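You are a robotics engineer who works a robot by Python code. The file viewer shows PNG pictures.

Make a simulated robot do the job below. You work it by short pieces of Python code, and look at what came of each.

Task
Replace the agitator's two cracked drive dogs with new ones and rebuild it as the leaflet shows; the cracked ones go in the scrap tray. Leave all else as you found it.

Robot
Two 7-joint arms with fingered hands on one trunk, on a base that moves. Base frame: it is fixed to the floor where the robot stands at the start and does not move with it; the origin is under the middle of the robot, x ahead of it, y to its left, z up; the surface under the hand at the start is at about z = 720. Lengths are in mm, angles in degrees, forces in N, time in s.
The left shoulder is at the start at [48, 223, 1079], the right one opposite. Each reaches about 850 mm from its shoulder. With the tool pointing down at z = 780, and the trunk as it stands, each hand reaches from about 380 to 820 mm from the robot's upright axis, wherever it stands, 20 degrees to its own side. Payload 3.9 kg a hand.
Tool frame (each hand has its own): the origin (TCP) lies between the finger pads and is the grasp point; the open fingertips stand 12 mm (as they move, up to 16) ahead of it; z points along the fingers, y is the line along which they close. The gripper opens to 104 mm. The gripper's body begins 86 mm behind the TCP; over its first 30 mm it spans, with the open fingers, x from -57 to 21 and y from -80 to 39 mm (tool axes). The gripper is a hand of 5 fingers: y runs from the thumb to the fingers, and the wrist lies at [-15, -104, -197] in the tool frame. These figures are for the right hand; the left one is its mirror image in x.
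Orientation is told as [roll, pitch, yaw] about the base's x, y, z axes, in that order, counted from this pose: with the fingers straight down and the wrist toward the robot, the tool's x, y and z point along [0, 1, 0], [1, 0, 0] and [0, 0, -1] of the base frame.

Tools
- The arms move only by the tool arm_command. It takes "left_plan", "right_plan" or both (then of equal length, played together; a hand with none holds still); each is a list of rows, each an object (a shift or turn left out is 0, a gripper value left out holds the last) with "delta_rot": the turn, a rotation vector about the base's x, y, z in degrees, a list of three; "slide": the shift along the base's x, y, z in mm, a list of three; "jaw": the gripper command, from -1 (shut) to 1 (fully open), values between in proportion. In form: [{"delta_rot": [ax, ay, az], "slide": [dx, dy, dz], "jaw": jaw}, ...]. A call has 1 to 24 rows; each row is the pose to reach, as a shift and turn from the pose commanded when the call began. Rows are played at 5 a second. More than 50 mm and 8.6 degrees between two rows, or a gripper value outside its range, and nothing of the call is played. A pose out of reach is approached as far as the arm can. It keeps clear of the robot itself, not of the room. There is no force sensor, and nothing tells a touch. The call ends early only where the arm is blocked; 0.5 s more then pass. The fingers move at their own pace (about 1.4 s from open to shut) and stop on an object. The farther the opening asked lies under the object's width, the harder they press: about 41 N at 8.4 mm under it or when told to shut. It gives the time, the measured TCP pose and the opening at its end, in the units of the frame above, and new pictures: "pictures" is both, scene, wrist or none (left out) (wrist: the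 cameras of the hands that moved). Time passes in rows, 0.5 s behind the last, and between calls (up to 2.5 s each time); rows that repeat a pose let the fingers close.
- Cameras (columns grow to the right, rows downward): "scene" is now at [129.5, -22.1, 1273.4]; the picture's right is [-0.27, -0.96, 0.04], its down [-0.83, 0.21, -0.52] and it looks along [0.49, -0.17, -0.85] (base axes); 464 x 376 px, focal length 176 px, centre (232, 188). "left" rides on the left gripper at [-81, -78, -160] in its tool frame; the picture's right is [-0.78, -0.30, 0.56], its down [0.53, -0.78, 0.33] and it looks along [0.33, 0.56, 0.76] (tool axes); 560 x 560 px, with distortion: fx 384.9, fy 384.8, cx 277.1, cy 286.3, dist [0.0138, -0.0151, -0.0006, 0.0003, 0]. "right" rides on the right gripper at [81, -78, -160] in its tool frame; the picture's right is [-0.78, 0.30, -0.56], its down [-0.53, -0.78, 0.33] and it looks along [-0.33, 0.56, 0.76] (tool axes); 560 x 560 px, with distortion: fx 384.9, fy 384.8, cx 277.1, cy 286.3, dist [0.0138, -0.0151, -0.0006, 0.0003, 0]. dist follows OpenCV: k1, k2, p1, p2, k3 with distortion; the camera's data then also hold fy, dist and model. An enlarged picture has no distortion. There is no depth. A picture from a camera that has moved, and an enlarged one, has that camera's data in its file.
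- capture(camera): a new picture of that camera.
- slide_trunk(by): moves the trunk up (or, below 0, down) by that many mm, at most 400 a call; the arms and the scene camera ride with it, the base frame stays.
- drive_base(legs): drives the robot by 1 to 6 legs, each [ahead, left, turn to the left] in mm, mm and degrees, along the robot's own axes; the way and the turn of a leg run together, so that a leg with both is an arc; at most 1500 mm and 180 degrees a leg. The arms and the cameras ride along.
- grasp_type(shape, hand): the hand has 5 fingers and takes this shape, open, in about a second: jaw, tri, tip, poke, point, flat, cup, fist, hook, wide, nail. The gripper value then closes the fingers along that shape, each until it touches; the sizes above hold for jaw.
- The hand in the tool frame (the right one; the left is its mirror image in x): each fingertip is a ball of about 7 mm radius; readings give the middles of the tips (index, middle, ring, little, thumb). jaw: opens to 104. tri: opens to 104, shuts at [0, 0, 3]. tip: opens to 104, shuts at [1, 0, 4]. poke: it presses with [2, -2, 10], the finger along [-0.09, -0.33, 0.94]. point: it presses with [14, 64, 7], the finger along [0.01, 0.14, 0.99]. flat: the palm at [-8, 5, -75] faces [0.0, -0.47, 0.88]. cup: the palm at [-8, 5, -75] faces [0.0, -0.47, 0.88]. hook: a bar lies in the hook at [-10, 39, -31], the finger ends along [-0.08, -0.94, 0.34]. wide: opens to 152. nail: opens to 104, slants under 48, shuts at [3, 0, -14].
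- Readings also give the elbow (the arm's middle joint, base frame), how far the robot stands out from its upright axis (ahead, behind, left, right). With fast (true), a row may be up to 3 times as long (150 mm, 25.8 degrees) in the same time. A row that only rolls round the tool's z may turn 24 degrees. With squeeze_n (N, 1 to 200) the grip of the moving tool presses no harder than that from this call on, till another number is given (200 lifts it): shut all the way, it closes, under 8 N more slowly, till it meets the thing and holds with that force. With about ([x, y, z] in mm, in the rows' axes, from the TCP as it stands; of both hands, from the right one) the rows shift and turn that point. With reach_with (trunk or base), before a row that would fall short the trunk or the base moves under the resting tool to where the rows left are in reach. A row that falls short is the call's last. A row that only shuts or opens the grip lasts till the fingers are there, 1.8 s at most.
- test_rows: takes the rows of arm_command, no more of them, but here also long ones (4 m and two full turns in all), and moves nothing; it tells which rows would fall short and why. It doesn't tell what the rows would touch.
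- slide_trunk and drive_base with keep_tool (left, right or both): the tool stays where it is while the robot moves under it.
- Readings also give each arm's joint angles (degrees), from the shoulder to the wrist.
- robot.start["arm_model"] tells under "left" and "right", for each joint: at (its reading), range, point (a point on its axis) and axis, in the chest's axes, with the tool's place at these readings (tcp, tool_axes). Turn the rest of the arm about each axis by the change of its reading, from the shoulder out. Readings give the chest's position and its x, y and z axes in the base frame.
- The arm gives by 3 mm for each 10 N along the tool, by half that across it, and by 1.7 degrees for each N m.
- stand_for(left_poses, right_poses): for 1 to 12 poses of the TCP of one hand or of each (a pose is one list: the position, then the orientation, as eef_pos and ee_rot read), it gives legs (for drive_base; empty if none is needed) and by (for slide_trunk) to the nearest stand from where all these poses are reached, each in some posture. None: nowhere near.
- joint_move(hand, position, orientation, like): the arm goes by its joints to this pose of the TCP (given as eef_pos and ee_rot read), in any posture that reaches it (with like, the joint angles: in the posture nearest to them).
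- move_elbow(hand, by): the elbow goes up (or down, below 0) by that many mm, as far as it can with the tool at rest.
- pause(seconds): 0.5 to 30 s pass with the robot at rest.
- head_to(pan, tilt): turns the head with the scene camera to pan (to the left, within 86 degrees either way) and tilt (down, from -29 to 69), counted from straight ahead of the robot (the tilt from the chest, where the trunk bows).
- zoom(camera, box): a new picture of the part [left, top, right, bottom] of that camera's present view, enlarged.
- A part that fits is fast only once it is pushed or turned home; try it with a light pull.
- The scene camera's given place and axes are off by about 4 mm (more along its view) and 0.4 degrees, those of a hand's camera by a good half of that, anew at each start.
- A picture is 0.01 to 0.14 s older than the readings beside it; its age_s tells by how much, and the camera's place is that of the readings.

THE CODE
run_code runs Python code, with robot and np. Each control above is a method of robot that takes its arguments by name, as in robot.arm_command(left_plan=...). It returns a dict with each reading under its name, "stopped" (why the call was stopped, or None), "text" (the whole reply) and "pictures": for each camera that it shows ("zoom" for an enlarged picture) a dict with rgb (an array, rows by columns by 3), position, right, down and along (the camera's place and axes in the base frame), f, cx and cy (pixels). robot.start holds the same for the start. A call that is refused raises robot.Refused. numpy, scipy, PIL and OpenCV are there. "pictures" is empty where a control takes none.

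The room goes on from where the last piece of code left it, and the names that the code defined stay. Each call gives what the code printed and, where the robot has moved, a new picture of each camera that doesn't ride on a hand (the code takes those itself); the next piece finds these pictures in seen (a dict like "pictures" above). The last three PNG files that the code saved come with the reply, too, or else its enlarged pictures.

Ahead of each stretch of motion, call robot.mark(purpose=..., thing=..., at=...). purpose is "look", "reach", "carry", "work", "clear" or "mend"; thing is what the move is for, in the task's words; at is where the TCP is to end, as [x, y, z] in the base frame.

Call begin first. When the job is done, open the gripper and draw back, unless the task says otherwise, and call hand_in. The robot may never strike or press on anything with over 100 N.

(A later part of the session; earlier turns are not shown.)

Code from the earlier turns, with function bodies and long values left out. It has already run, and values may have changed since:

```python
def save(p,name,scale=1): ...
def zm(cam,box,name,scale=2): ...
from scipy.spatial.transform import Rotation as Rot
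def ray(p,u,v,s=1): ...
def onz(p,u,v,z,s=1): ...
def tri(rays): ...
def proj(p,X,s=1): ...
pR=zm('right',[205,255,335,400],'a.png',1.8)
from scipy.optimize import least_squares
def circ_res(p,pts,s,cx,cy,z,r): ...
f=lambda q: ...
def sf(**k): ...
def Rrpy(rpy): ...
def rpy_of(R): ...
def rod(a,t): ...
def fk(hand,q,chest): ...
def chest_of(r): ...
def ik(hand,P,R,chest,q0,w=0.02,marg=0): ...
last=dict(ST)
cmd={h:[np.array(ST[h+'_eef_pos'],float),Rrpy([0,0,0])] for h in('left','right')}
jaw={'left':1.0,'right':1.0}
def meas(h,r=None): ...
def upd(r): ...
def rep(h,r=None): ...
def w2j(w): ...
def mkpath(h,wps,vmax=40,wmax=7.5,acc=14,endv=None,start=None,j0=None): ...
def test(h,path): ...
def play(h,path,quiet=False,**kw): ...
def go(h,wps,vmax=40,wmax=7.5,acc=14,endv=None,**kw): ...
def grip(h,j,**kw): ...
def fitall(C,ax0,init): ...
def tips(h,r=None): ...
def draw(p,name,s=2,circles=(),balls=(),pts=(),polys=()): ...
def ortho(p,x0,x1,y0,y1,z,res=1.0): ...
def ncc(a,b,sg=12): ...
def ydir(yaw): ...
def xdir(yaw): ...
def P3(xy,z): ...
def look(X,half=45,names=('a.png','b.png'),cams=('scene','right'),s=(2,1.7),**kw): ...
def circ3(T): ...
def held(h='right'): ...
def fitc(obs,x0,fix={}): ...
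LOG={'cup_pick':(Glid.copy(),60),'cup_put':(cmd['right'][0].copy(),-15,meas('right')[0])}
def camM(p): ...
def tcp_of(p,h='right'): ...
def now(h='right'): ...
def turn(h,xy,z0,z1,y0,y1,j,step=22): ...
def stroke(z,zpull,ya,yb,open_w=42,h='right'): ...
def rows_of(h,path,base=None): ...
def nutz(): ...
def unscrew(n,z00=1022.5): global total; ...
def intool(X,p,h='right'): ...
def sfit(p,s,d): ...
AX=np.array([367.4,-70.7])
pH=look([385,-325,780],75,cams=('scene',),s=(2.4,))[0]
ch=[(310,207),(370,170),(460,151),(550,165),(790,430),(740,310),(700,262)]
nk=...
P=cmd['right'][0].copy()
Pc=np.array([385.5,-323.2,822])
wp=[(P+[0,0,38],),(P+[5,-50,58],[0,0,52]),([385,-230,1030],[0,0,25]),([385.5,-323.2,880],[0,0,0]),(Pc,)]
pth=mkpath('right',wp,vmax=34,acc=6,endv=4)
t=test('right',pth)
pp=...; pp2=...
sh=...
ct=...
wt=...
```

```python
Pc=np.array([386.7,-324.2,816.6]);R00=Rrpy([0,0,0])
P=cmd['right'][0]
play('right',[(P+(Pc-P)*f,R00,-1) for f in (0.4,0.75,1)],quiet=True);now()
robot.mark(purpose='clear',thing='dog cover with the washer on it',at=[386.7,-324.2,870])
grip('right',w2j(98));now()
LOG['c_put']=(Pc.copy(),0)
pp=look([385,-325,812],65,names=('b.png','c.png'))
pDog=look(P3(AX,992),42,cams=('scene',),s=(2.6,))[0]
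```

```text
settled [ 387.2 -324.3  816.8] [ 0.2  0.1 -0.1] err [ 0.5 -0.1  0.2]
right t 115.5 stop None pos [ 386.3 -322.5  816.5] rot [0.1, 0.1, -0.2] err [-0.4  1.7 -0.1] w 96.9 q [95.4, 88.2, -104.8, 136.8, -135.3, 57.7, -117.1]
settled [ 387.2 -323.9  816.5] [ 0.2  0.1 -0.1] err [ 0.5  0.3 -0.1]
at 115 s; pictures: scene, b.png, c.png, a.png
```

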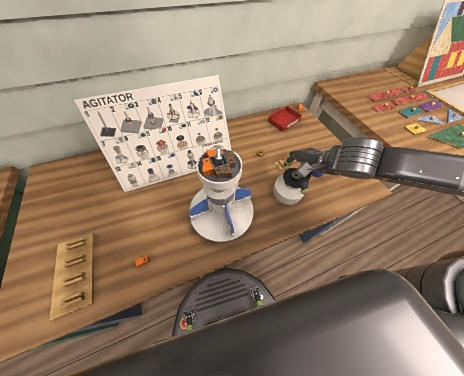

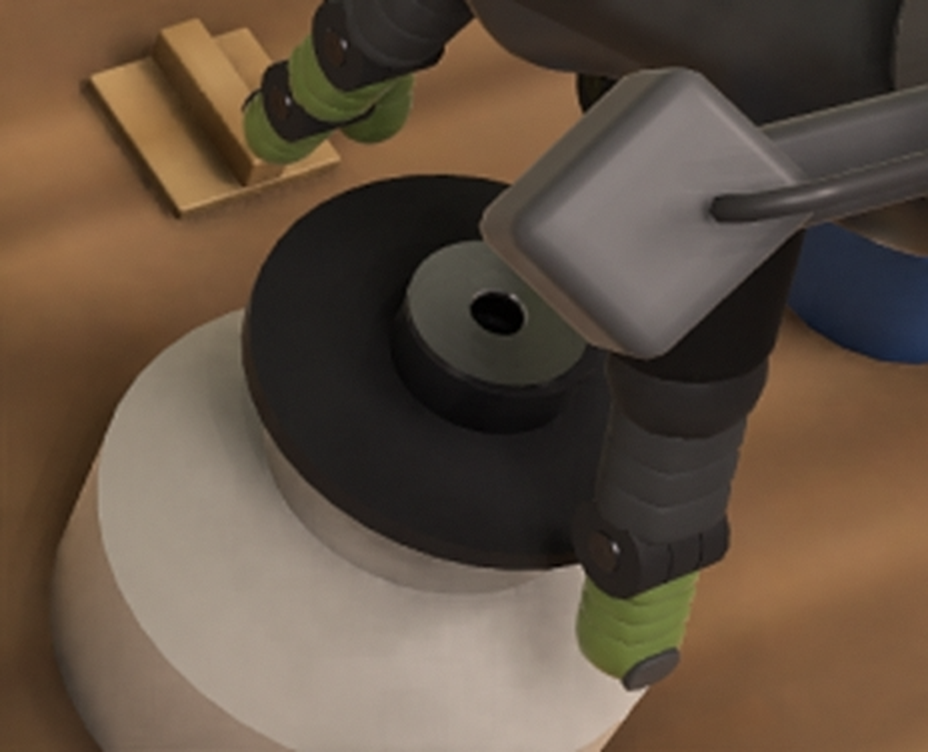

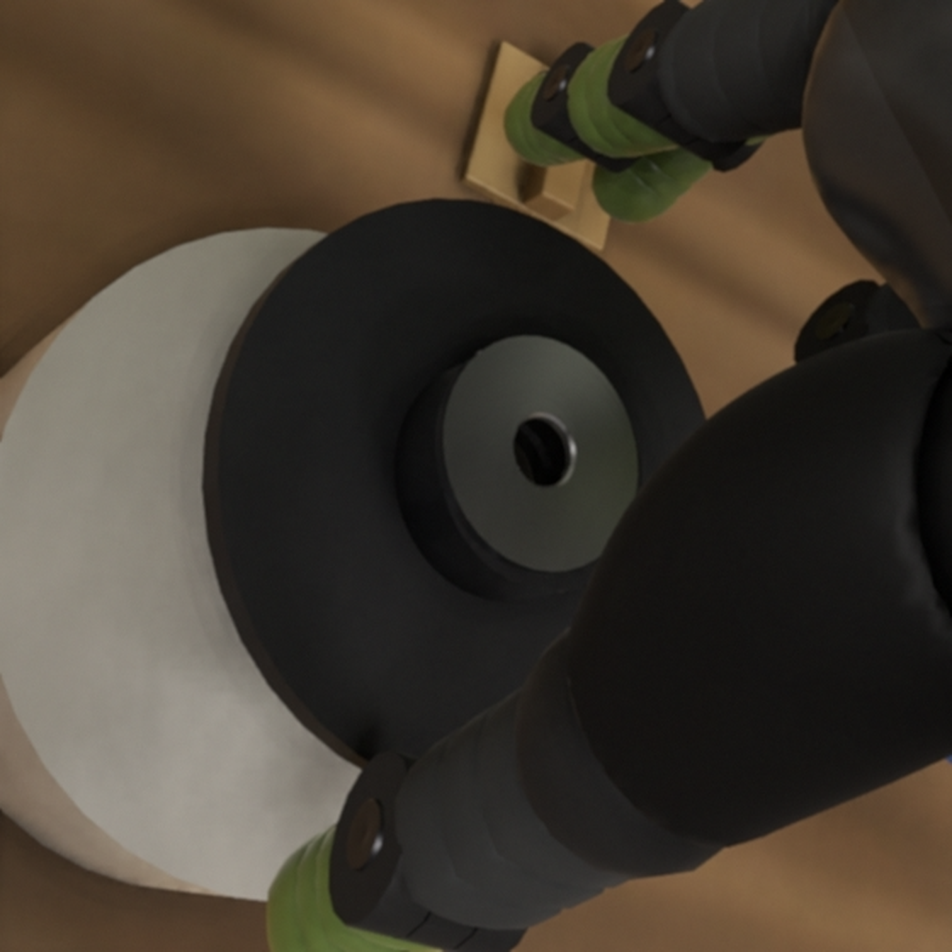

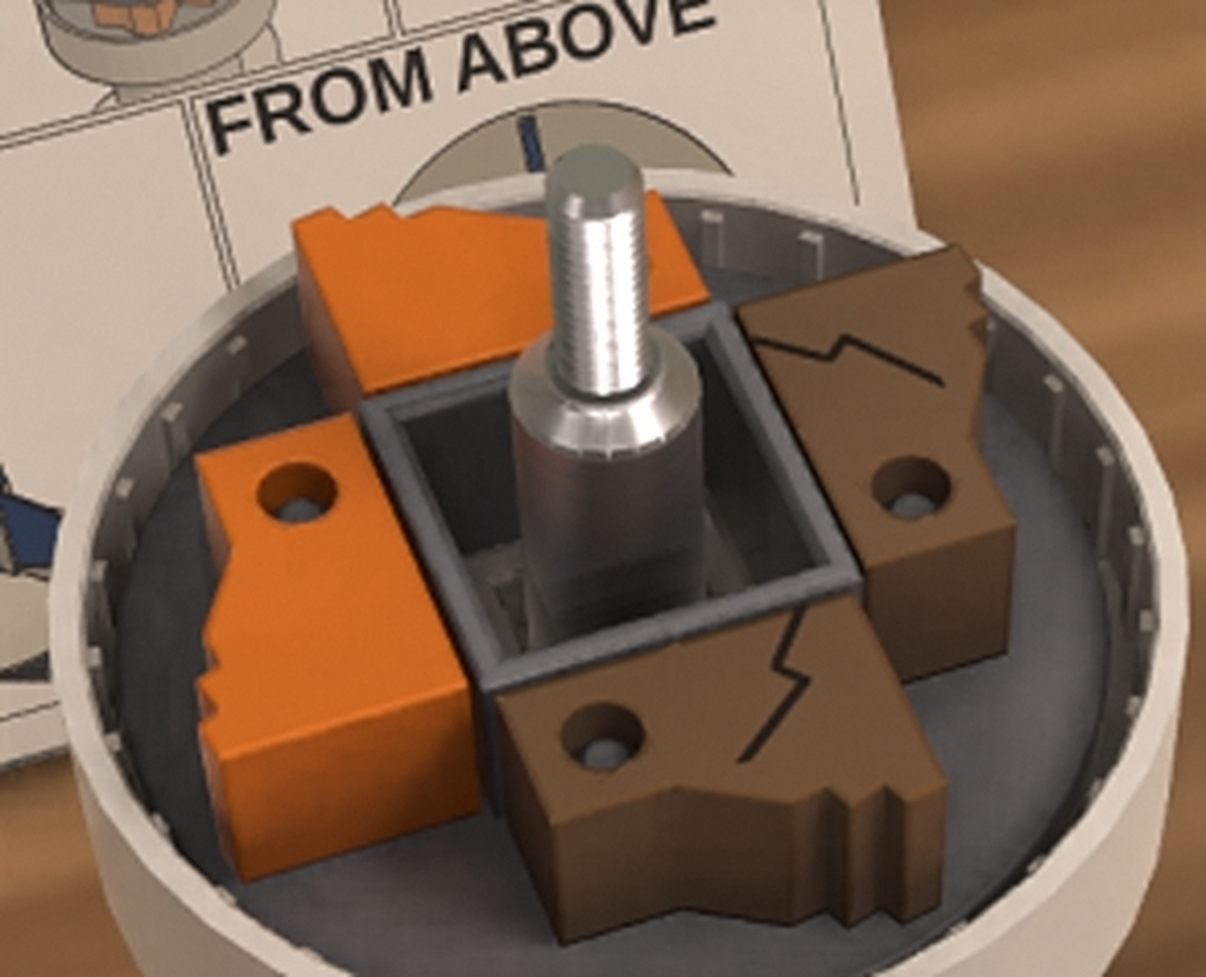

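```python
ct=fitc([(pp[1],1.7,[(330,233),(380,208),(445,198),(520,210),(600,260),(665,335),(705,415),(217,480),(228,580),(268,670),(320,730)])],[385,-325,820,40],fix=dict(r=40));print('cover in tool',intool(ct,pp[1]));COV_T=intool(ct,pp[1])
st=fitc([(pDog,2.6,[(558,172),(570,151),(595,145),(621,152),(632,171),(620,191),(595,198),(570,191)])],[0,0,1030,3],fix=dict(x=366.8,y=-70.6))
hub=[(356,400),(725,302),(862,582),(482,693)]
for z in (992,994,996):
    H=np.array([onz(pDog,u,v,z,2.6) for u,v in hub]);print(z,H.mean(0),np.linalg.norm(H-np.roll(H,1,0),axis=1),np.degrees(np.arctan2(*(H-np.roll(H,1,0))[:,[1,0]].T)))
zt=994
front=[(495,696),(851,597),(948,780),(905,800),(888,784),(850,803),(828,786),(793,803),(678,786),(553,826)]
right=[(868,566),(737,310),(955,244),(975,265),(965,287),(985,310),(970,325),(985,345),(973,435),(1016,524)]
left=[(352,412),(470,683),(222,757),(197,720),(218,712),(198,680),(218,668),(202,640),(230,550),(195,457)]
for n,pts,hole in(('front',front,(602,737)),('right',right,(912,487)),('left',left,(297,492))):
    Q=np.array([onz(pDog,u,v,zt,2.6) for u,v in pts]);h=onz(pDog,*hole,zt,2.6)
    e=(Q[1]-Q[0]);e/=np.linalg.norm(e);nn=np.array([e[1],-e[0],0])
    print(n,'dir',np.degrees(np.arctan2(e[1],e[0])).round(1),Q[0],'hole',h,[(h-Q[0])@e,(h-Q[0])@nn]);print(np.c_[(Q-Q[0])@e,(Q-Q[0])@nn].T)
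def zof(p,uv,xy,s):
    o,d=ray(p,*uv,s);t=((np.array(xy[:2])-o[:2])@d[:2])/(d[:2]@d[:2]);return o+t*d
print(zof(pDog,(562,946),onz(pDog,553,826,zt,2.6),2.6),zof(pDog,(243,882),onz(pDog,222,757,zt,2.6),2.6))
print('pin',zof(pDog,(604,756),onz(pDog,602,737,zt,2.6),2.6), 'holedia',np.linalg.norm(onz(pDog,561,737,zt,2.6)-onz(pDog,644,737,zt,2.6)),'pindia',np.linalg.norm(onz(pDog,583,756,zt,2.6)-onz(pDog,626,756,zt,2.6)))
pDL=look([277,188,730],28,cams=('scene',),s=(2,),names=('a.png',))[0]
```

```text
[ 383.8 -325.8  816.6   40. ] rms 0.22
cover in tool [-1.9 -3.4 -0.1]
[ 366.8  -70.6 1030.5    2.9] rms 0.33
992 [367.2 -70.9 992. ] [34.2 34.1 33.9 34. ] [   6.1  -84.3 -174.1   96.3]
994 [365.5 -70.6 994. ] [34.  33.8 33.6 33.7] [   6.1  -84.3 -174.1   96.3]
996 [363.9 -70.2 996. ] [33.7 33.6 33.4 33.5] [   6.1  -84.3 -174.1   96.3]
front dir -84.6 [346.3 -56.5 994. ] hole [340.  -64.1 994. ] [np.float64(6.942936736124897), np.float64(6.965480918169216)]
[[ 0.  31.4 32.2 28.1 27.4 23.8 22.7 19.4 11.2  0.3]
 [ 0.  -0.  20.6 21.3 19.3 20.1 17.9 18.5 13.8 14.2]]
right dir 6.6 [352.1 -90.  994. ] hole [359.6 -96.  994. ] [np.float64(6.7349764951286355), np.float64(6.760780286802931)]
[[ 0.  30.9 31.5 28.5 26.4 23.3 22.1 19.5 10.3 -0.2]
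 [ 0.  -0.  21.  21.7 19.8 20.4 18.5 18.9 13.9 13.5]]
left dir -173.7 [379.4 -51.4 994. ] hole [371.8 -45.1 994. ] [np.float64(6.913833678623846), np.float64(7.129537222055338)]
[[ 0.  31.5 31.6 27.3 27.1 23.3 22.7 19.4 11.   0.2]
 [ 0.  -0.  21.3 22.1 20.3 20.8 18.9 19.3 14.3 14.1]]
[332.2 -58.2 976.9] [345.6 -33.6 976.5]
pin [340.  -64.2 991.4] holedia 6.800459650586743 pindia 3.513180608107436
at 115 s; pictures: a.png
```

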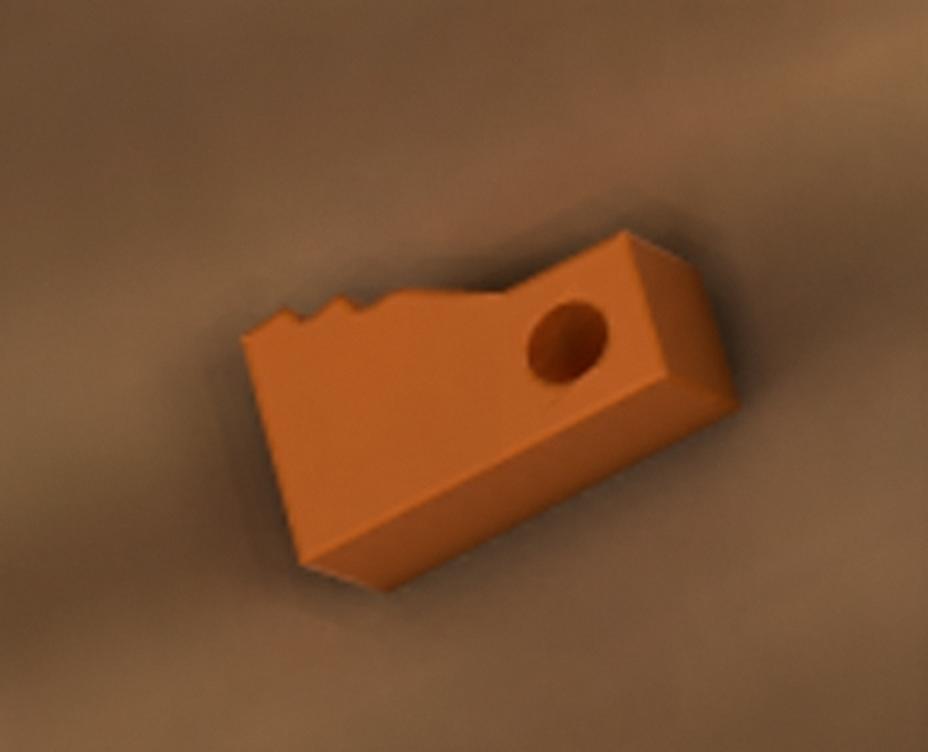

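```python
def dogfit(obs,z,x0):
    # obs: list of (p,s,{name:uv}); model corners in (e,n)
    M=dict(ip=(0,0),it=(32,0),ot=(32,21.2),op=(0,14),h=(7,7),k=(11,14))
    def f(q):
        e=np.array([np.cos(q[2]),np.sin(q[2]),0]);n=np.array([e[1],-e[0],0]);out=[]
        for p,s,d in obs:
            for k,uv in d.items():
                X=np.array([q[0],q[1],q[3] if z is None else z])+M[k][0]*e+M[k][1]*n
                o,dd=ray(p,*uv,s);v=X-o;out+=list(v-dd*(v@dd))
        return out
    r=least_squares(f,[x0[0],x0[1],np.radians(x0[2])]+([x0[3]] if z is None else []))
    q=r.x;O=np.array([q[0],q[1],q[3] if z is None else z]);a=np.degrees(q[2])
    print('corner',O,'e',round(a,1),'rms',round(float(np.sqrt(np.mean(r.fun**2)*3)),2));return O,a
def dogpt(D,e,n,dz=0):
    O,a=D;return O+e*ydir(a)-n*xdir(a)+[0,0,dz]
DL=dogfit([(pDL,2,dict(ip=(667,373),it=(303,563),ot=(243,339),op=(627,231),h=(568,342),k=(505,293)))],739,[277,188,100])
DR=dogfit([(pR,1.8,dict(ip=(800,315),it=(763,377),ot=(716,341),op=(774,291),h=(779,317)))],739,[845,-618,150])
print(dogpt(DL,16,9),dogpt(DR,16,9))
HA=6.2
def slot(e_deg,ax,zt): return (P3(ax,zt)-16*ydir(e_deg)-17.6*xdir(e_deg),e_deg)
SF=slot(HA-90,AX,993);SR=slot(HA,AX,993);print(dogpt(SF,16,9),dogpt(SR,16,9))
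CH=chest_of(last)
def scan(h,P,yaws,q,CH=CH):
    for yaw in yaws:
        q,e=ik(h,P,Rrpy([0,0,yaw]),CH,q,marg=3);pts=fk(h,q,CH)[2];print(h,yaw,q,round(e,1),pts[3],pts[5])
    return q
qL=np.array(last['left_joint angles'])
scan('left',dogpt(SR,16,9),range(0,-200,-25),qL)
scan('left',dogpt(SF,16,9),range(0,125,24),qL)
scan('left',dogpt(DL,16,9,-2),range(0,-100,-20),qL)
```

```text
corner [269.9 167.2 739. ] e 103.7 rms 0.18
corner [ 848.7 -621.2  739. ] e 168.3 rms 1.04
[274.9 184.9 739. ] [ 834.9 -609.1  739. ]
[341.  -73.6 993. ] [370.3 -97.1 993. ]
left 0 [ 107.4   -0.4  -77.9  110.6   67.9 -109.7  104.2] 0.0 [ 365.   200.8 1146.3] [ 265.8  -82.2 1190.3]
left -25 [104.6   7.3 -75.7 115.6  66.4 -95.5  80.2] 0.0 [ 367.5  245.3 1131.4] [ 281.9  -39.4 1190.3]
left -50 [100.   13.2 -72.1 115.4  71.3 -82.6  51.9] 0.0 [ 366.1  279.1 1106.2] [ 314.6   -7.5 1190.3]
left -75 [ 94.6  14.9 -67.3 109.9  82.9 -76.6  19.6] 0.0 [ 365.   288.9 1077.5] [ 357.6    7.7 1190.3]
left -100 [ 90.4  11.7 -62.6 100.4  96.  -80.5 -12.2] 0.0 [ 366.8  272.  1055.1] [ 403.1    3.2 1190.3]
left -125 [ 89.1   5.6 -59.9  88.7 106.1 -91.2 -39.6] 0.0 [ 369.5  237.4 1047.9] [ 442.4  -20.1 1190.3]
left -150 [  90.2   -1.9  -59.5   76.4  112.  -104.7  -63.3] 0.0 [ 369.3  194.6 1054.6] [ 468.2  -57.8 1190.3]
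left -175 [  98.9   -6.8  -71.1   65.6  122.9 -112.   -89.5] 0.0 [ 366.3  165.1 1100.3] [ 475.6 -102.8 1190.3]
left 0 [ 108.4    1.8  -76.9  118.4   71.7 -112.   110.1] 0.0 [ 364.5  213.5 1152.1] [ 236.5  -58.6 1190.3]
left 24 [ 119.5   -3.7  -85.6  110.1   86.1 -112.   133.7] 0.0 [ 344.1  181.4 1209.1] [ 239.5 -102.4 1190.3]
left 48 [ 126.4   -9.1  -92.3   99.8  100.9 -112.   152. ] 0.0 [ 323.4  151.1 1239.7] [ 260.  -141.2 1190.3]
left 72 [ 130.4  -13.3  -98.7   89.3  115.7 -112.   167.2] 0.0 [ 307.9  127.8 1253.7] [ 294.5 -168.3 1190.3]
left 96 [ 146.3  -20.  -118.8   80.9  144.1 -100.4  169. ] 6.1 [ 248.1   94.1 1306. ] [ 339.3 -172.2 1193.7]
left 120 [ 149.5  -20.  -130.8   77.8  161.   -98.1  169. ] 41.1 [ 238.6   96.3 1315.5] [ 391.2 -139.6 1201.8]
left 0 [  98.7   42.5 -140.7  141.    18.4  -75.3  120.9] 48.8 [ 293.9  434.8 1075.4] [222.5 188.3 914.1]
left -20 [ 101.7   62.3 -144.   141.     7.7  -48.4   93.2] 39.4 [ 206.9  507.4 1080.9] [224.1 254.2 915.2]
left -40 [ 104.6   70.1 -144.   141.    15.   -34.2   65.4] 20.2 [ 167.1  526.8 1083.9] [226.6 276.4 923.7]
left -60 [ 108.2   72.1 -144.   140.7   34.3  -26.9   32.1] 0.0 [ 156.5  530.8 1089.6] [235.6 282.9 934.3]
left -80 [ 111.5   68.8 -144.   134.6   76.8  -22.3  -20.1] 0.1 [ 172.9  523.9 1100.5] [271.4 290.4 934.3]
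at 115 s; pictures: none, as the robot has not moved
```

```python
cmd['left'][0]=tcp_of(robot.capture(camera='left')['pictures']['left'],'left')[0];print(cmd['left'][0])
GL=dogpt(DL,16,9,-2);yL=DL[1]-180
wpL=[([420,200,1120],[0,0,-35]),(GL+[15,15,150],[0,0,yL+5]),(GL+[0,0,60],[0,0,yL]),(GL,)]
pL=mkpath('left',wpL);print(len(pL));t=test('left',pL)
GS=dogpt(SR,16,9,-1)
pL2=mkpath('left',[(GL+[0,0,60],),([320,130,980],[0,0,-95]),([365,-10,1085],[0,0,-150]),(GS+[0,0,75],[0,0,HA-180]),(GS,)],start=(GL,Rrpy([0,0,yL])))
t=test('left',pL[::2]+[pL[-1]]+pL2)
# other stands, by the model
def chest_at(x,y,th,dz=0):
    Rz=Rot.from_euler('z',th,degrees=True).as_matrix();return np.array([x,y,dz])+Rz@(CH[0]-[3.7,-1.2,0]),Rz@CH[1]
qR=np.array([119.5,49.7,-88.7,129.4,-82.1,60.4,-155.8])
for st in ((17,-190,30),(0,-200,25),(-20,-220,30),(-20,-150,30),(0,-250,20)):
    c=chest_at(*st);print(st)
    for n,P,yaw in (('slot',dogpt(SF,16,9),96.2),('cover',np.array([386,-324,816.]),st[2]-20),('housing',np.array([385,-325,800.]),st[2]-20),('cup',np.array([440,-480,775.]),st[2]-35),('nut',np.array([580,-290,732.]),st[2]-10)):
        q,e=ik('right',P,Rrpy([0,0,yaw]),c,qR,marg=2);print('  ',n,q,round(e,1))
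```

```text
[ 479.6  105.  1270.7]
18
every row is in reach
left fingertips at the last pose, as now bent (base frame): [[281.0, 128.0, 736.0], [298.0, 131.0, 735.0], [315.0, 135.0, 739.0], [329.0, 141.0, 758.0], [259.0, 244.0, 737.0]]
every row is in reach
left fingertips at the last pose, as now bent (base frame): [[310.0, -96.0, 991.0], [311.0, -113.0, 990.0], [312.0, -130.0, 994.0], [317.0, -145.0, 1013.0], [427.0, -89.0, 992.0]]
(17, -190, 30)
   slot [ 117.3   49.7  -88.5  131.4  -80.5   58.6 -160.7] 0.0
   cover [ 137.6   98.9 -145.   142.  -124.    72.8 -111.6] 78.4
   housing [ 131.2   99.1 -145.   142.  -130.6   67.9 -109.3] 75.3
   cup [ 112.3  134.5 -126.3  142.  -146.5   60.1 -122.9] 3.9
   nut [  84.    78.4 -106.5  117.9 -147.    49.2 -104.2] 0.0
(0, -200, 25)
   slot [ 114.9   42.5  -88.2  123.7  -79.1   57.9 -167.2] 0.0
   cover [ 129.5   68.9 -143.4  142.  -129.2   71.2  -80.4] 55.3
   housing [ 123.8   69.2 -142.6  142.  -135.5   70.9  -77.6] 52.5
   cup [ 107.5  113.6 -126.8  140.7 -151.7   65.1 -100.8] 0.0
   nut [  82.1   67.3 -101.3  111.3 -144.2   54.  -103.3] 0.0
(-20, -220, 30)
   slot [ 114.9   46.   -89.1  121.9  -79.7   58.7 -167.6] 0.0
   cover [ 132.1   78.  -145.   142.  -130.9   70.5  -88.7] 50.7
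   housing [ 126.6   77.9 -144.6  142.  -137.2   69.2  -85.6] 47.8
   cup [ 109.5  119.3 -126.7  139.9 -149.9   63.  -107.7] 0.0
   nut [  83.2   71.4 -102.6  109.6 -142.1   49.2 -107.6] 0.0
(-20, -150, 30)
   slot [  91.8   55.8  -59.9  130.3  -81.5   74.9 -170. ] 0.1
   cover [ 132.9  117.8 -134.   142.  -127.1   72.5 -130. ] 49.4
   housing [ 130.7  118.7 -137.3  142.  -132.5   68.6 -128.6] 46.1
   cup [ 110.1  131.9 -121.   133.2 -139.6   54.6 -128.4] 0.0
   nut [  86.8   81.6 -108.3  110.3 -139.8   41.1 -114.4] 0.0
(0, -250, 20)
   slot [ 113.3   27.4  -88.1  112.2  -79.9   56.7 -168.8] 0.0
   cover [ 106.9   48.3 -118.8  142.  -131.7   89.9  -60.9] 25.3
   housing [ 101.3   49.2 -117.6  142.  -137.1   91.3  -60.8] 22.4
   cup [  91.6   87.7 -113.9  141.  -151.9   77.1  -77.4] 0.0
   nut [  82.3   50.8  -99.1  105.  -143.6   62.7  -97.6] 0.0
at 115 s; pictures: scene
```

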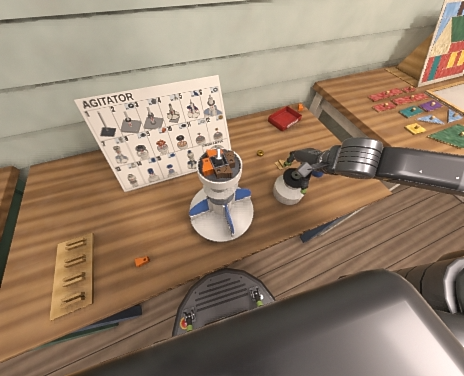

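```python
def pad(p,n): return p+[p[-1]]*(n-len(p))
def play2(pl,pr,quiet=False,**kw):
    n=max(len(pl),len(pr));pl=pad(pl,n);pr=pad(pr,n);k=int(np.ceil(n/24));m=int(np.ceil(n/k))
    for i in range(0,n,m):
        a,b=pl[i:i+m],pr[i:i+m]
        r=robot.arm_command(left_plan=rows_of('left',a),right_plan=rows_of('right',b),**kw);upd(r)
        for h,s in(('left',a),('right',b)): cmd[h]=[np.array(s[-1][0]),s[-1][1]];jaw[h]=s[-1][2]
        if r['stopped']:
            print('STOPPED',r['text'])
            for h in('left','right'):cmd[h]=list(meas(h))
            break
    if not quiet: rep('left');rep('right')
    return r
def test2(pl,pr):
    n=max(len(pl),len(pr));pl=pad(pl,n);pr=pad(pr,n);k=max(1,int(np.ceil(n/24)))
    r=robot.test_rows(left_plan=rows_of('left',pl[::-1][::k][::-1]),right_plan=rows_of('right',pr[::-1][::k][::-1]));print(r['text']);return 'every row' in r['text']
GSR=dogpt(SR,16,9,-1)
pr=mkpath('right',[([386.7,-324.2,870],),([380,-250,1020],[0,0,3]),(GSR+[0,-25,85],[0,0,HA]),(GSR+[0,0,65],)])
pl=mkpath('left',[([420,200,1120],[0,0,-35],w2j(80)),(GL+[15,15,150],[0,0,yL+5],w2j(60)),(GL+[0,0,45],[0,0,yL],w2j(52))])
if test2(pl,pr):
    robot.mark(purpose='reach',thing='cracked drive dog (right hand), new drive dog (left hand)',at=list(GSR))
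    r=robot.grasp_type(shape='tip',hand='left');upd(r)
    play2(pl,pr)
    r=robot.grasp_type(shape='tip',hand='right');upd(r);jaw['right']=1.0
    print(last['left_fingertips'],last['right_fingertips']);now('left');now('right')
    pp=look(P3(AX,990),50,names=('a.png','b.png'))
    pq=look(GL,40,cams=('left',),names=('c.png',),s=(1.7,))
```

```text
every row is in reach
left fingertips at the last pose, as now bent (base frame): [[281.0, 128.0, 781.0], [298.0, 131.0, 780.0], [315.0, 135.0, 784.0], [329.0, 141.0, 803.0], [259.0, 244.0, 782.0]]
right fingertips at the last pose, as now bent (base frame): [[425.0, -81.0, 1053.0], [427.0, -99.0, 1053.0], [366.0, -122.0, 1113.0], [366.0, -134.0, 1120.0], [313.0, -102.0, 1055.0]]
left t 121.0 stop None pos [274.9 186.3 784.1] rot [0.0, 0.1, -76.3] err [0.  1.4 2.1] w 51.9 q [66.3, 80.3, -83.9, 140.8, 79.6, -43.5, -19.9]
right t 121.0 stop None pos [ 369.4  -96.2 1056.9] rot [0.2, 0.2, 6.0] err [-0.9  0.9 -0.1] w 96.9 q [126.2, 41.3, -81.1, 131.4, -91.8, 92.8, -95.1]
[[0.4, 33.2, 4.1], [9.5, -4.1, -46.7], [24.6, -7.3, -55.2], [36.7, -8.0, -61.7], [0.0, -34.0, 3.8]] [[-0.2, 53.8, 4.2], [-9.5, -3.3, -46.8], [-25.4, -7.1, -55.7], [-35.9, -8.4, -62.2], [0.1, -58.8, 0.7]]
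settled [275.2 186.6 783.1] [ -0.2   0.2 -76.3] err [0.3 1.7 1.1]
settled [ 372.3  -97.4 1057.1] [0.2 0.1 6.3] err [ 2.  -0.2  0.1]
at 124 s; pictures: scene, a.png, b.png, c.png
```

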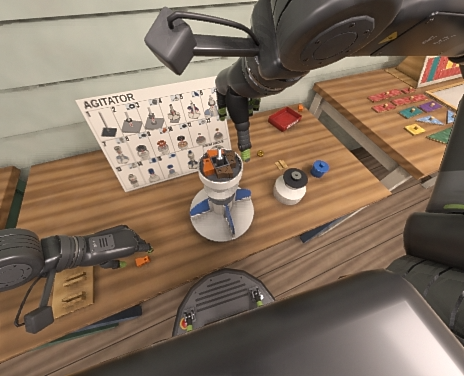

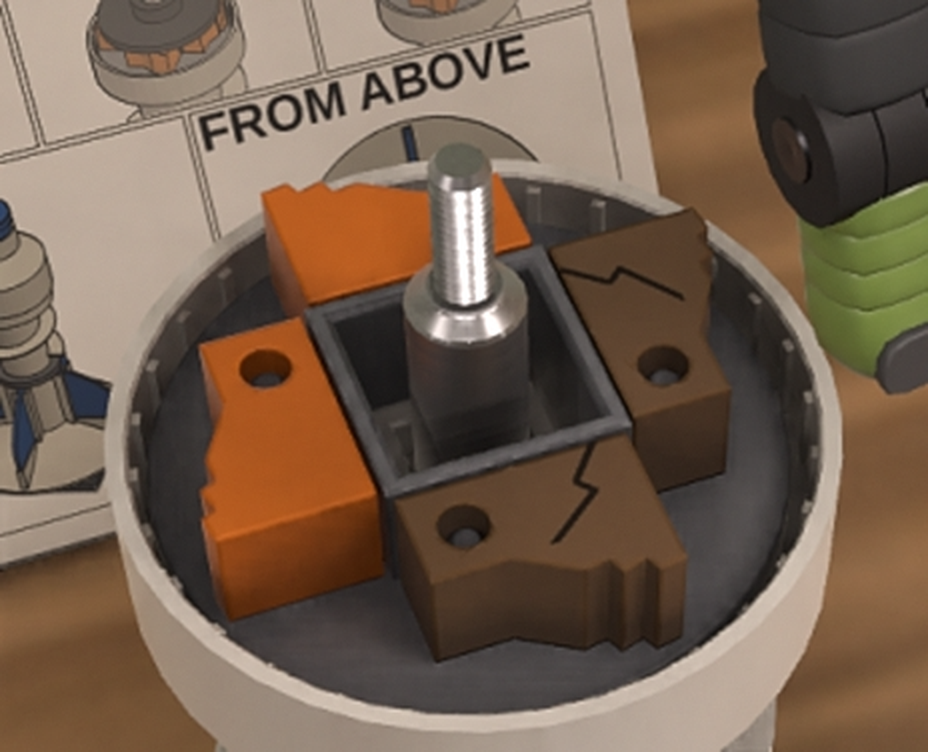

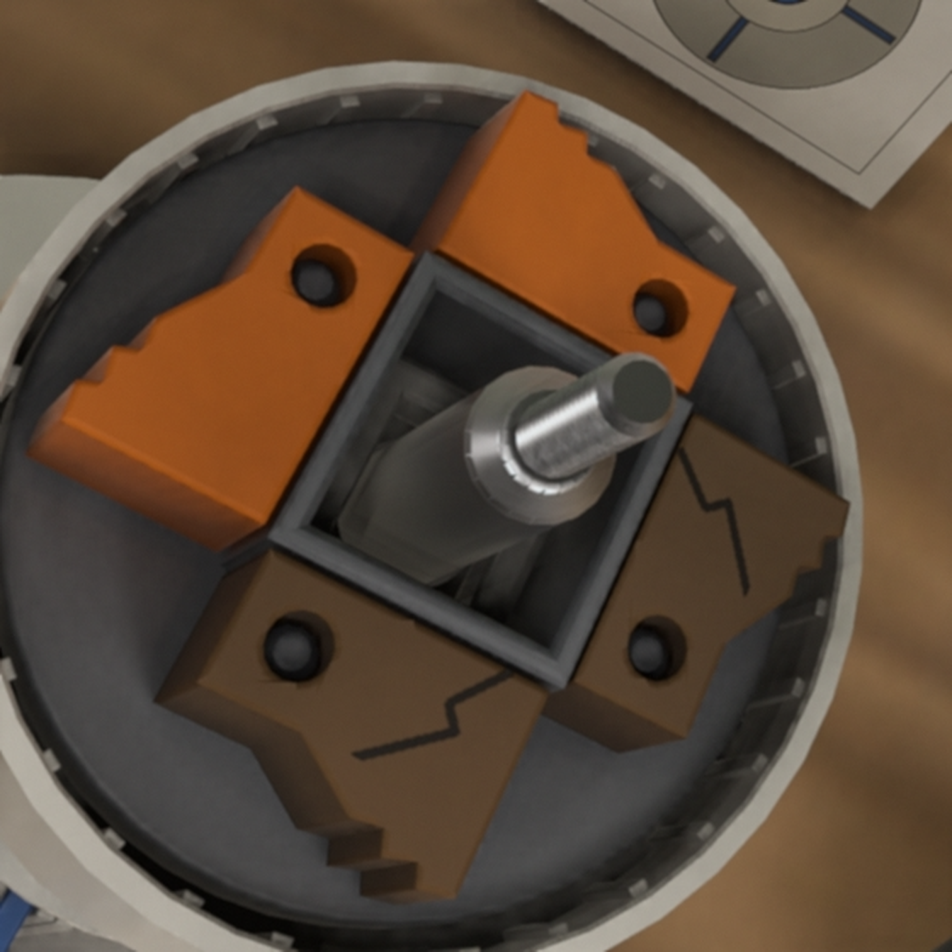

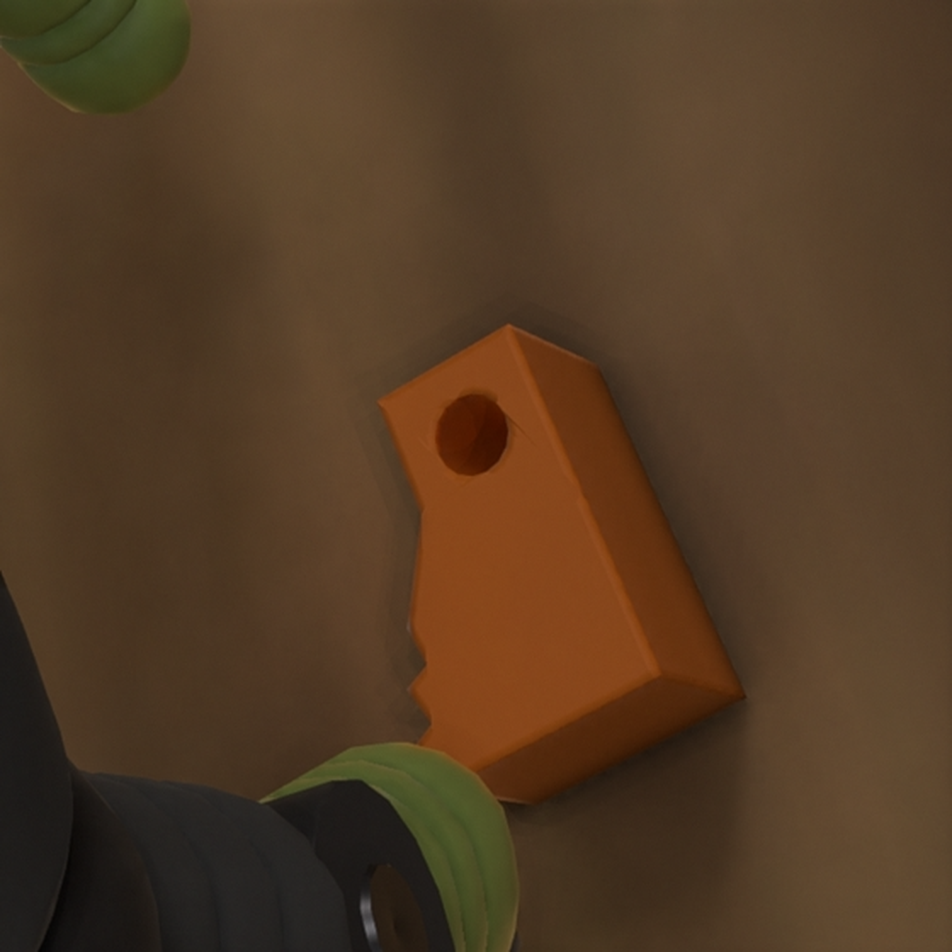

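```python
def modelfit(M,obs,x0,fix={}):
    # M: name->(e,n,dz); pose x,y,z,angle (n is to the right of e)
    names=['x','y','z','a'];free=[i for i in range(4) if names[i] not in fix]
    def full(q):
        v=np.array(x0,float)
        for k,a in fix.items(): v[names.index(k)]=a
        v[free]=q;return v
    def f(q):
        v=full(q);out=[]
        for p,s,d in obs:
            for k,uv in d.items():
                X=dogpt((v[:3],v[3]),*M[k]);o,dd=ray(p,*uv,s);w=X-o;out+=list(w-dd*(w@dd))
        return out
    r=least_squares(f,np.array(x0,float)[free]);v=full(r.x)
    print(v,'rms',round(float(np.sqrt(np.mean(r.fun**2)*3)),2));return v[:3],v[3]
MH=dict(FL=(17,-17,0),FR=(17,17,0),NR=(-17,17,0),NL=(-17,-17,0))   # far/near, left/right; e along +x
MD=dict(ip=(0,0,0),it=(32,0,0),ot=(32,21.2,0),op=(0,14,0),h=(7,7,0),k=(11,14,0),ipb=(0,0,-18),itb=(32,0,-18),otb=(32,21.2,-18),opb=(0,14,-18))
hr=(pp[1],1.7,dict(FL=(427,251),FR=(694,402),NR=(559,691),NL=(269,536)))
hs=(pp[0],2,dict(FL=(305,310),FR=(541,246),NR=(631,426),NL=(387,498)))
H1=modelfit(MH,[hr],[367,-71,993,6]);H2=modelfit(MH,[hr,hs],[367,-71,993,6]);H3=modelfit(MH,[hs],[367,-71,993,6],fix=dict(z=993))
print('stud',tri([ray(pp[1],642,391,1.7),ray(pp[0],460,161,2)]))
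dr=(pp[1],1.7,dict(ip=(572,682),it=(696,416),ot=(849,502),op=(686,738),h=(657,647)))
D1=modelfit(MD,[dr],[352,-90,993,6],fix=dict(z=H2[0][2]))
df=(pp[1],1.7,dict(ip=(272,549),it=(548,694),ot=(457,896),op=(197,685),h=(298,646)))
D2=modelfit(MD,[df],[346,-56,993,-84],fix=dict(z=H2[0][2]))
print(dogpt(D1,16,9),dogpt(D2,16,9))
for n,a,b in(('pinR',(651,652),(663,376)),('pinF',(293,650),(466,538))):
    X=tri([ray(pp[1],*a,1.7),ray(pp[0],*b,2)]);print(n,X,(X[0]-H2[0])@ydir(H2[1]),-(X[0]-H2[0])@xdir(H2[1]))
print('floor',zof(pp[1],(155,700),dogpt(D2,0,14),1.7),zof(pp[1],(622,751),dogpt(D1,0,14),1.7))
dl=(pq[0],1.7,dict(ip=(509,323),it=(661,676),op=(378,402),h=(472,434),ipb=(597,366),itb=(745,697),otb=(531,804)))
DL2=modelfit(MD,[dl],[270,167,739,104]);print(dogpt(DL2,16,9))
dsl=(pDL,2,dict(ip=(667,373),it=(303,563),ot=(243,339),op=(627,231),h=(568,342),k=(505,293),ipb=(740,406),itb=(385,592)))
DL3=modelfit(MD,[dl,dsl],[270,167,739,104]);print(dogpt(DL3,16,9))
print(tcp_of(pq[0],'left')[0],cmd['left'][0],tcp_of(pp[1])[0],cmd['right'][0])
pTL=look(cmd['left'][0],50,cams=('left',),names=('c.png',),s=(1.7,),balls=tcp_of(pq[0],'left')[0]+np.array(last['left_fingertips'])[[0,4]]@tcp_of(pq[0],'left')[1].T)
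```

```text
[368.8 -71.4 991.6   5.8] rms 0.26
[369.5 -71.6 989.5   6. ] rms 0.34
[366.4 -70.8 993.    6.2] rms 0.24
stud (array([ 369.3,  -71.8, 1027.8]), [0.23, 0.23])
[355.8 -91.3 989.5   5.8] rms 0.2
[349.8 -57.7 989.5 -84. ] rms 0.19
[372.6 -98.6 989.5] [342.5 -74.5 989.5]
pinR (array([363.3, -97.4, 987.6]), [0.31, 0.31]) -8.884831300223084 24.9714394502763
pinF (array([343.8, -65.2, 986.7]), [0.14, 0.14]) -24.945881987676895 -9.020085627462368
floor [336.  -58.9 972.7] [ 357.3 -105.1  972.6]
[270.2 172.5 735.5 103.1] rms 0.22
[275.3 190.1 735.5]
[272.6 170.9 729.7 103.5] rms 0.43
[277.6 188.6 729.7]
[275.1 186.7 783.1] [274.9 184.9 782. ] [ 372.3  -97.4 1057.1] [ 370.3  -97.1 1057. ]
at 126 s; pictures: c.png
```

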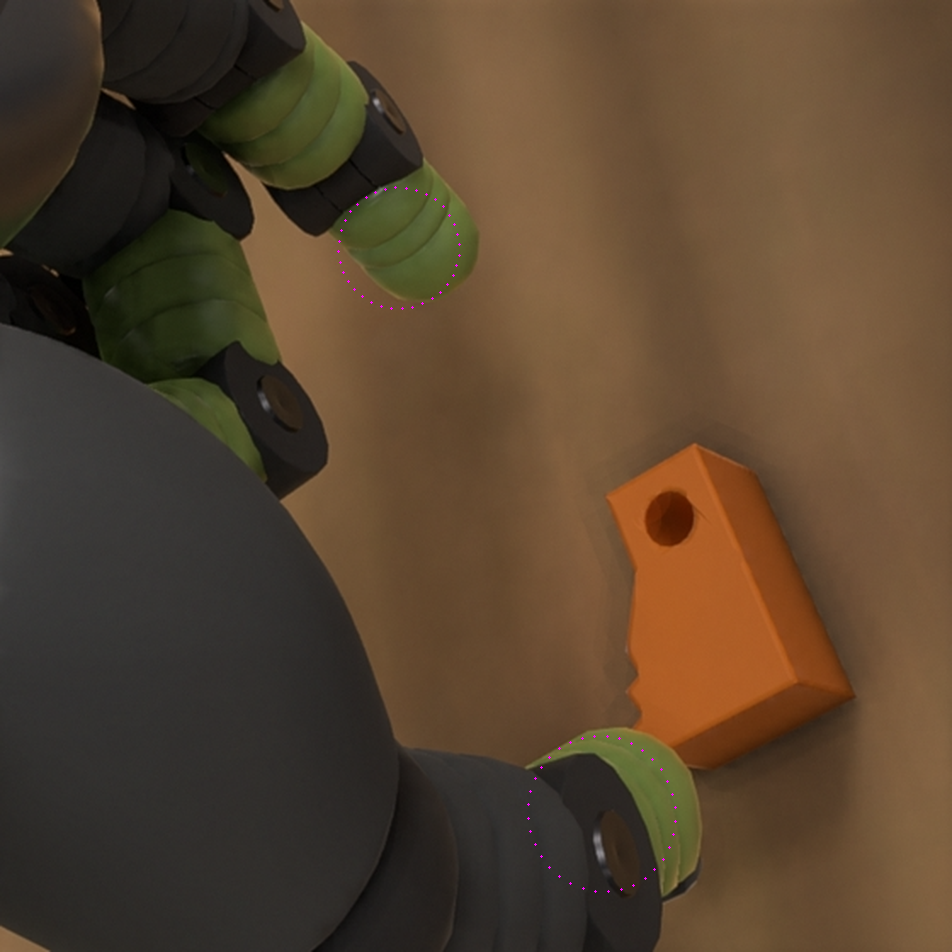

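```python
def fixL(p):
    q=dict(p);q['position']=np.array(p['position'])-2.2*np.array(p['right'])+0.8*np.array(p['down']);return q
for k in ('ipb','itb','otb','opb'): MD[k]=MD[k][:2]+(-17,)
dlc=(fixL(pq[0]),)+dl[1:]
D=modelfit(MD,[dlc],[270,167,739,104]);print(dogpt(D,16,9))
D=modelfit(MD,[dlc,dsl],[270,167,739,104]);print(dogpt(D,16,9))
D=modelfit(MD,[dlc],[270,167,739,104],fix=dict(z=738));c=dogpt(D,16,9);print(c)
d=c-tcp_of(pq[0],'left')[0];GL=cmd['left'][0]+[d[0],d[1],0];GL[2]=736;yL=103.4-180;print(GL)
GSR=np.array([370.3,-98.2,990.7])
pr=mkpath('right',[(GSR+[0,0,30],[0,0,6],w2j(46)),(GSR,[0,0,6],w2j(44))],vmax=12,acc=6,endv=4)
pl=mkpath('left',[(GL+[0,0,20],[0,0,yL],w2j(50)),(GL,)],vmax=12,acc=6,endv=4)
print(len(pr),[round((p[2]+1)*52) for p in pr],[round(p[0][2]) for p in pr])
```

```text
[271.9 173.2 737.  103.4] rms 0.18
[277.  190.8 737. ]
[273.6 171.1 730.  103.6] rms 1.38
[278.5 188.8 730. ]
[271.5 173.4 738.  103.4] rms 0.2
[276.5 191.1 738. ]
[276.3 189.2 736. ]
8 [96, 76, 55, 46, 45, 44, 44, 44] [1054, 1045, 1033, 1021, 1009, 999, 993, 991]
at 126 s; pictures: none, as the robot has not moved
```

```python
pr=[(P,R,w2j(44)) for P,R,j in pr]
robot.mark(purpose='reach',thing='cracked drive dog (right hand), new drive dog (left hand)',at=list(GSR))
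play2(pl,pr);now('left');now('right')
print(last['left_fingertips'],last['right_fingertips'])
pp=look(GSR,40,names=('a.png','b.png'))
pq=look(GL,40,cams=('left',),names=('c.png',),s=(1.7,))
```

```text
left t 128.0 stop None pos [275.3 190.3 737.1] rot [0.0, 0.1, -76.7] err [-1.   1.1  1.1] w 50.9 q [60.4, 78.0, -87.3, 135.8, 74.2, -38.0, -23.0]
right t 128.0 stop None pos [369.6 -96.4 990.5] rot [0.1, 0.0, 6.2] err [-0.7  1.8 -0.2] w 43.7 q [118.6, 42.0, -86.5, 137.9, -103.0, 89.9, -89.7]
settled [275.3 188.7 736. ] [ -0.3   0.  -76.7] err [-0.9 -0.5  0. ]
settled [371.1 -97.8 990.5] [0.4 0.2 6.2] err [ 0.8  0.4 -0.2]
[[0.4, 33.2, 4.1], [9.5, -4.1, -46.7], [24.6, -7.3, -55.2], [36.7, -8.0, -61.7], [-0.3, -33.3, 3.8]] [[0.5, 29.1, 4.0], [-9.2, -3.3, -47.7], [-25.4, -7.1, -55.7], [-35.9, -8.4, -62.2], [-0.2, -30.6, 2.8]]
at 128 s; pictures: scene, a.png, b.png, c.png
```

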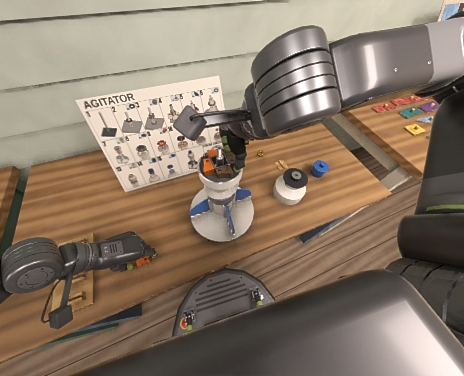

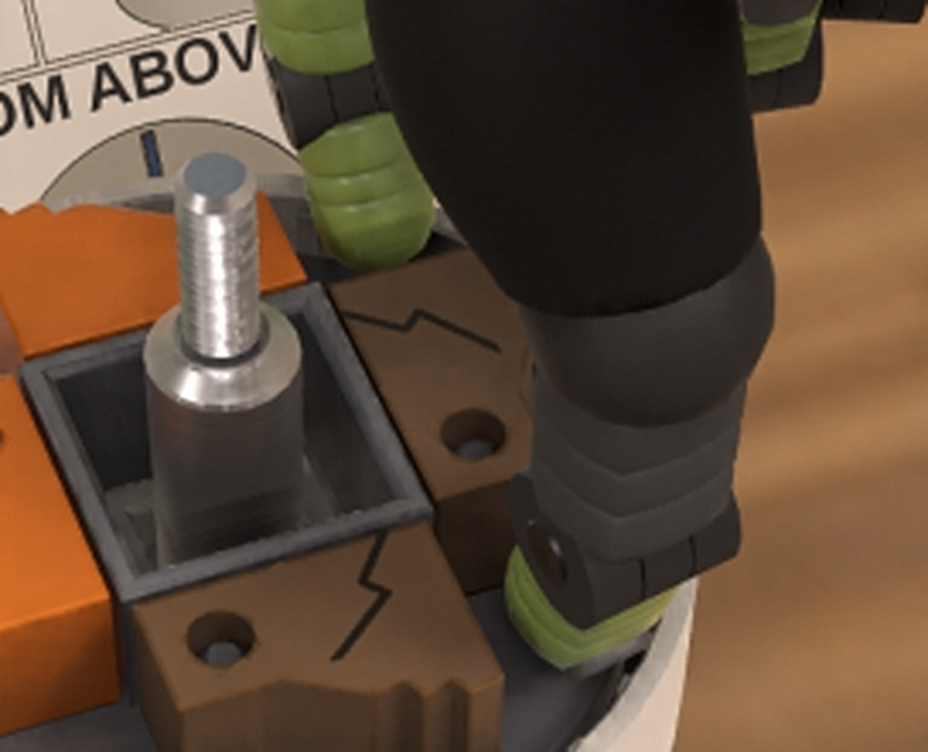

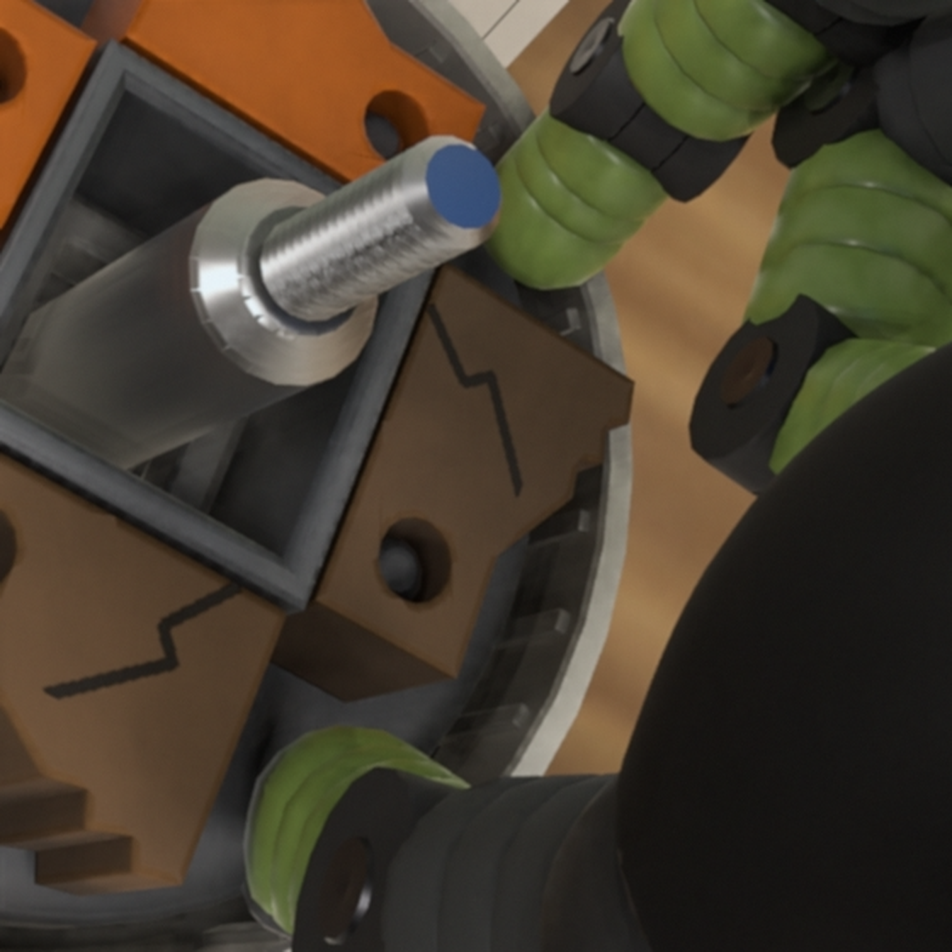

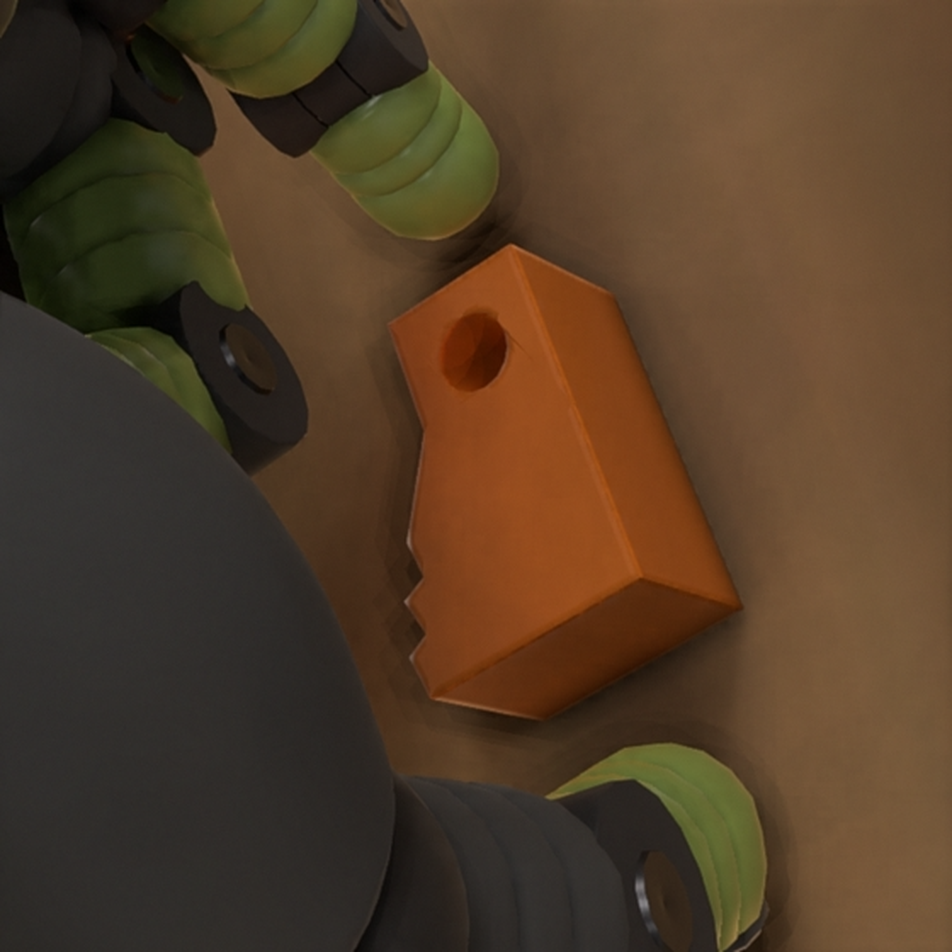

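```python
dr=(pp[1],1.7,dict(ip=(316,601),it=(446,265),ot=(634,382),op=(457,677),h=(415,560),opb=(346,701)))
D=modelfit(MD,[dr],[354,-90,991,6]);print('R dog in tool',intool(dogpt(D,16,9),pp[1]))
D=modelfit(MD,[dr,(pp[0],2,dict(ip=(437,502),it=(330,285),h=(474,434)))],[354,-90,991,6]);print('R dog in tool',intool(dogpt(D,16,9),pp[1]))
dl=(fixL(pq[0]),1.7,dict(ip=(513,243),it=(641,577),ot=(430,698),op=(389,325),h=(475,351),ipb=(615,293),itb=(742,607),otb=(541,719)))
D=modelfit(MD,[dl],[270,170,738,104]);print('L dog in tool',intool(dogpt(D,16,9),pq[0],'left'));DLg=D
```

```text
[353.3 -90.2 990.6   5.5] rms 0.23
R dog in tool [ 0.4 -1.  -0. ]
[352.8 -89.8 992.1   5.4] rms 0.5
R dog in tool [ 0.8 -1.4 -1.6]
[271.6 170.6 737.2 103.3] rms 0.18
L dog in tool [ 1.2  0.7 -1.2]
at 128 s; pictures: none, as the robot has not moved
```

```python
RL=cmd['left'][1];RR=cmd['right'][1]
GL=GL+RL@np.array([0.9,0.6,0]);GSR=GSR+RR@np.array([0.3,-0.8,0])
play2([(GL,RL,w2j(48)),(GL,RL,-1)],[(GSR,RR,w2j(43)),(GSR,RR,-1)],squeeze_n=10)
robot.mark(purpose='carry',thing='cracked drive dog (right hand), new drive dog (left hand)',at=[430,-330,1040])
dz=(0,0.5,2.5,6,11,17,23,27)
play2([(GL+[0,0,d],RL,-1) for d in dz],[(GSR+[0,0,d],RR,-1) for d in dz])
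print(last['left_fingertips'],last['right_fingertips'])
pp=look(GSR+[0,0,12],40,names=('a.png','b.png'))
pq=look(GL+[0,0,22],40,cams=('left',),names=('c.png',),s=(1.7,))
```

```text
left t 129.9 stop None pos [275.4 190.4 737.7] rot [0.0, 0.1, -76.7] err [-1.9  1.5  1.7] w 27.0 q [60.5, 77.8, -87.2, 135.6, 74.4, -38.1, -23.0]
right t 129.9 stop None pos [369.6 -97.1 991.3] rot [0.1, 0.1, 6.1] err [0.1 0.9 0.6] w 26.1 q [118.7, 42.0, -86.5, 138.1, -102.9, 90.0, -89.5]
left t 131.9 stop None pos [276.  189.3 764.5] rot [0.0, 0.1, -76.7] err [-1.3  0.4  1.5] w 27.0 q [63.1, 79.7, -84.6, 138.5, 78.2, -41.2, -22.6]
right t 131.9 stop None pos [ 369.8  -97.5 1017.5] rot [0.1, 0.1, 6.1] err [ 0.3  0.5 -0.2] w 27.5 q [122.3, 42.0, -84.6, 135.7, -97.8, 90.6, -91.8]
[[0.1, 19.9, 4.1], [8.5, -2.7, -58.3], [24.9, -5.5, -64.3], [36.9, -6.6, -70.6], [0.3, -21.3, 3.0]] [[-0.6, 20.3, 4.4], [-7.9, -2.4, -59.2], [-25.6, -4.9, -65.5], [-36.7, -5.7, -71.5], [-0.2, -22.3, 3.1]]
at 132 s; pictures: scene, a.png, b.png, c.png
```

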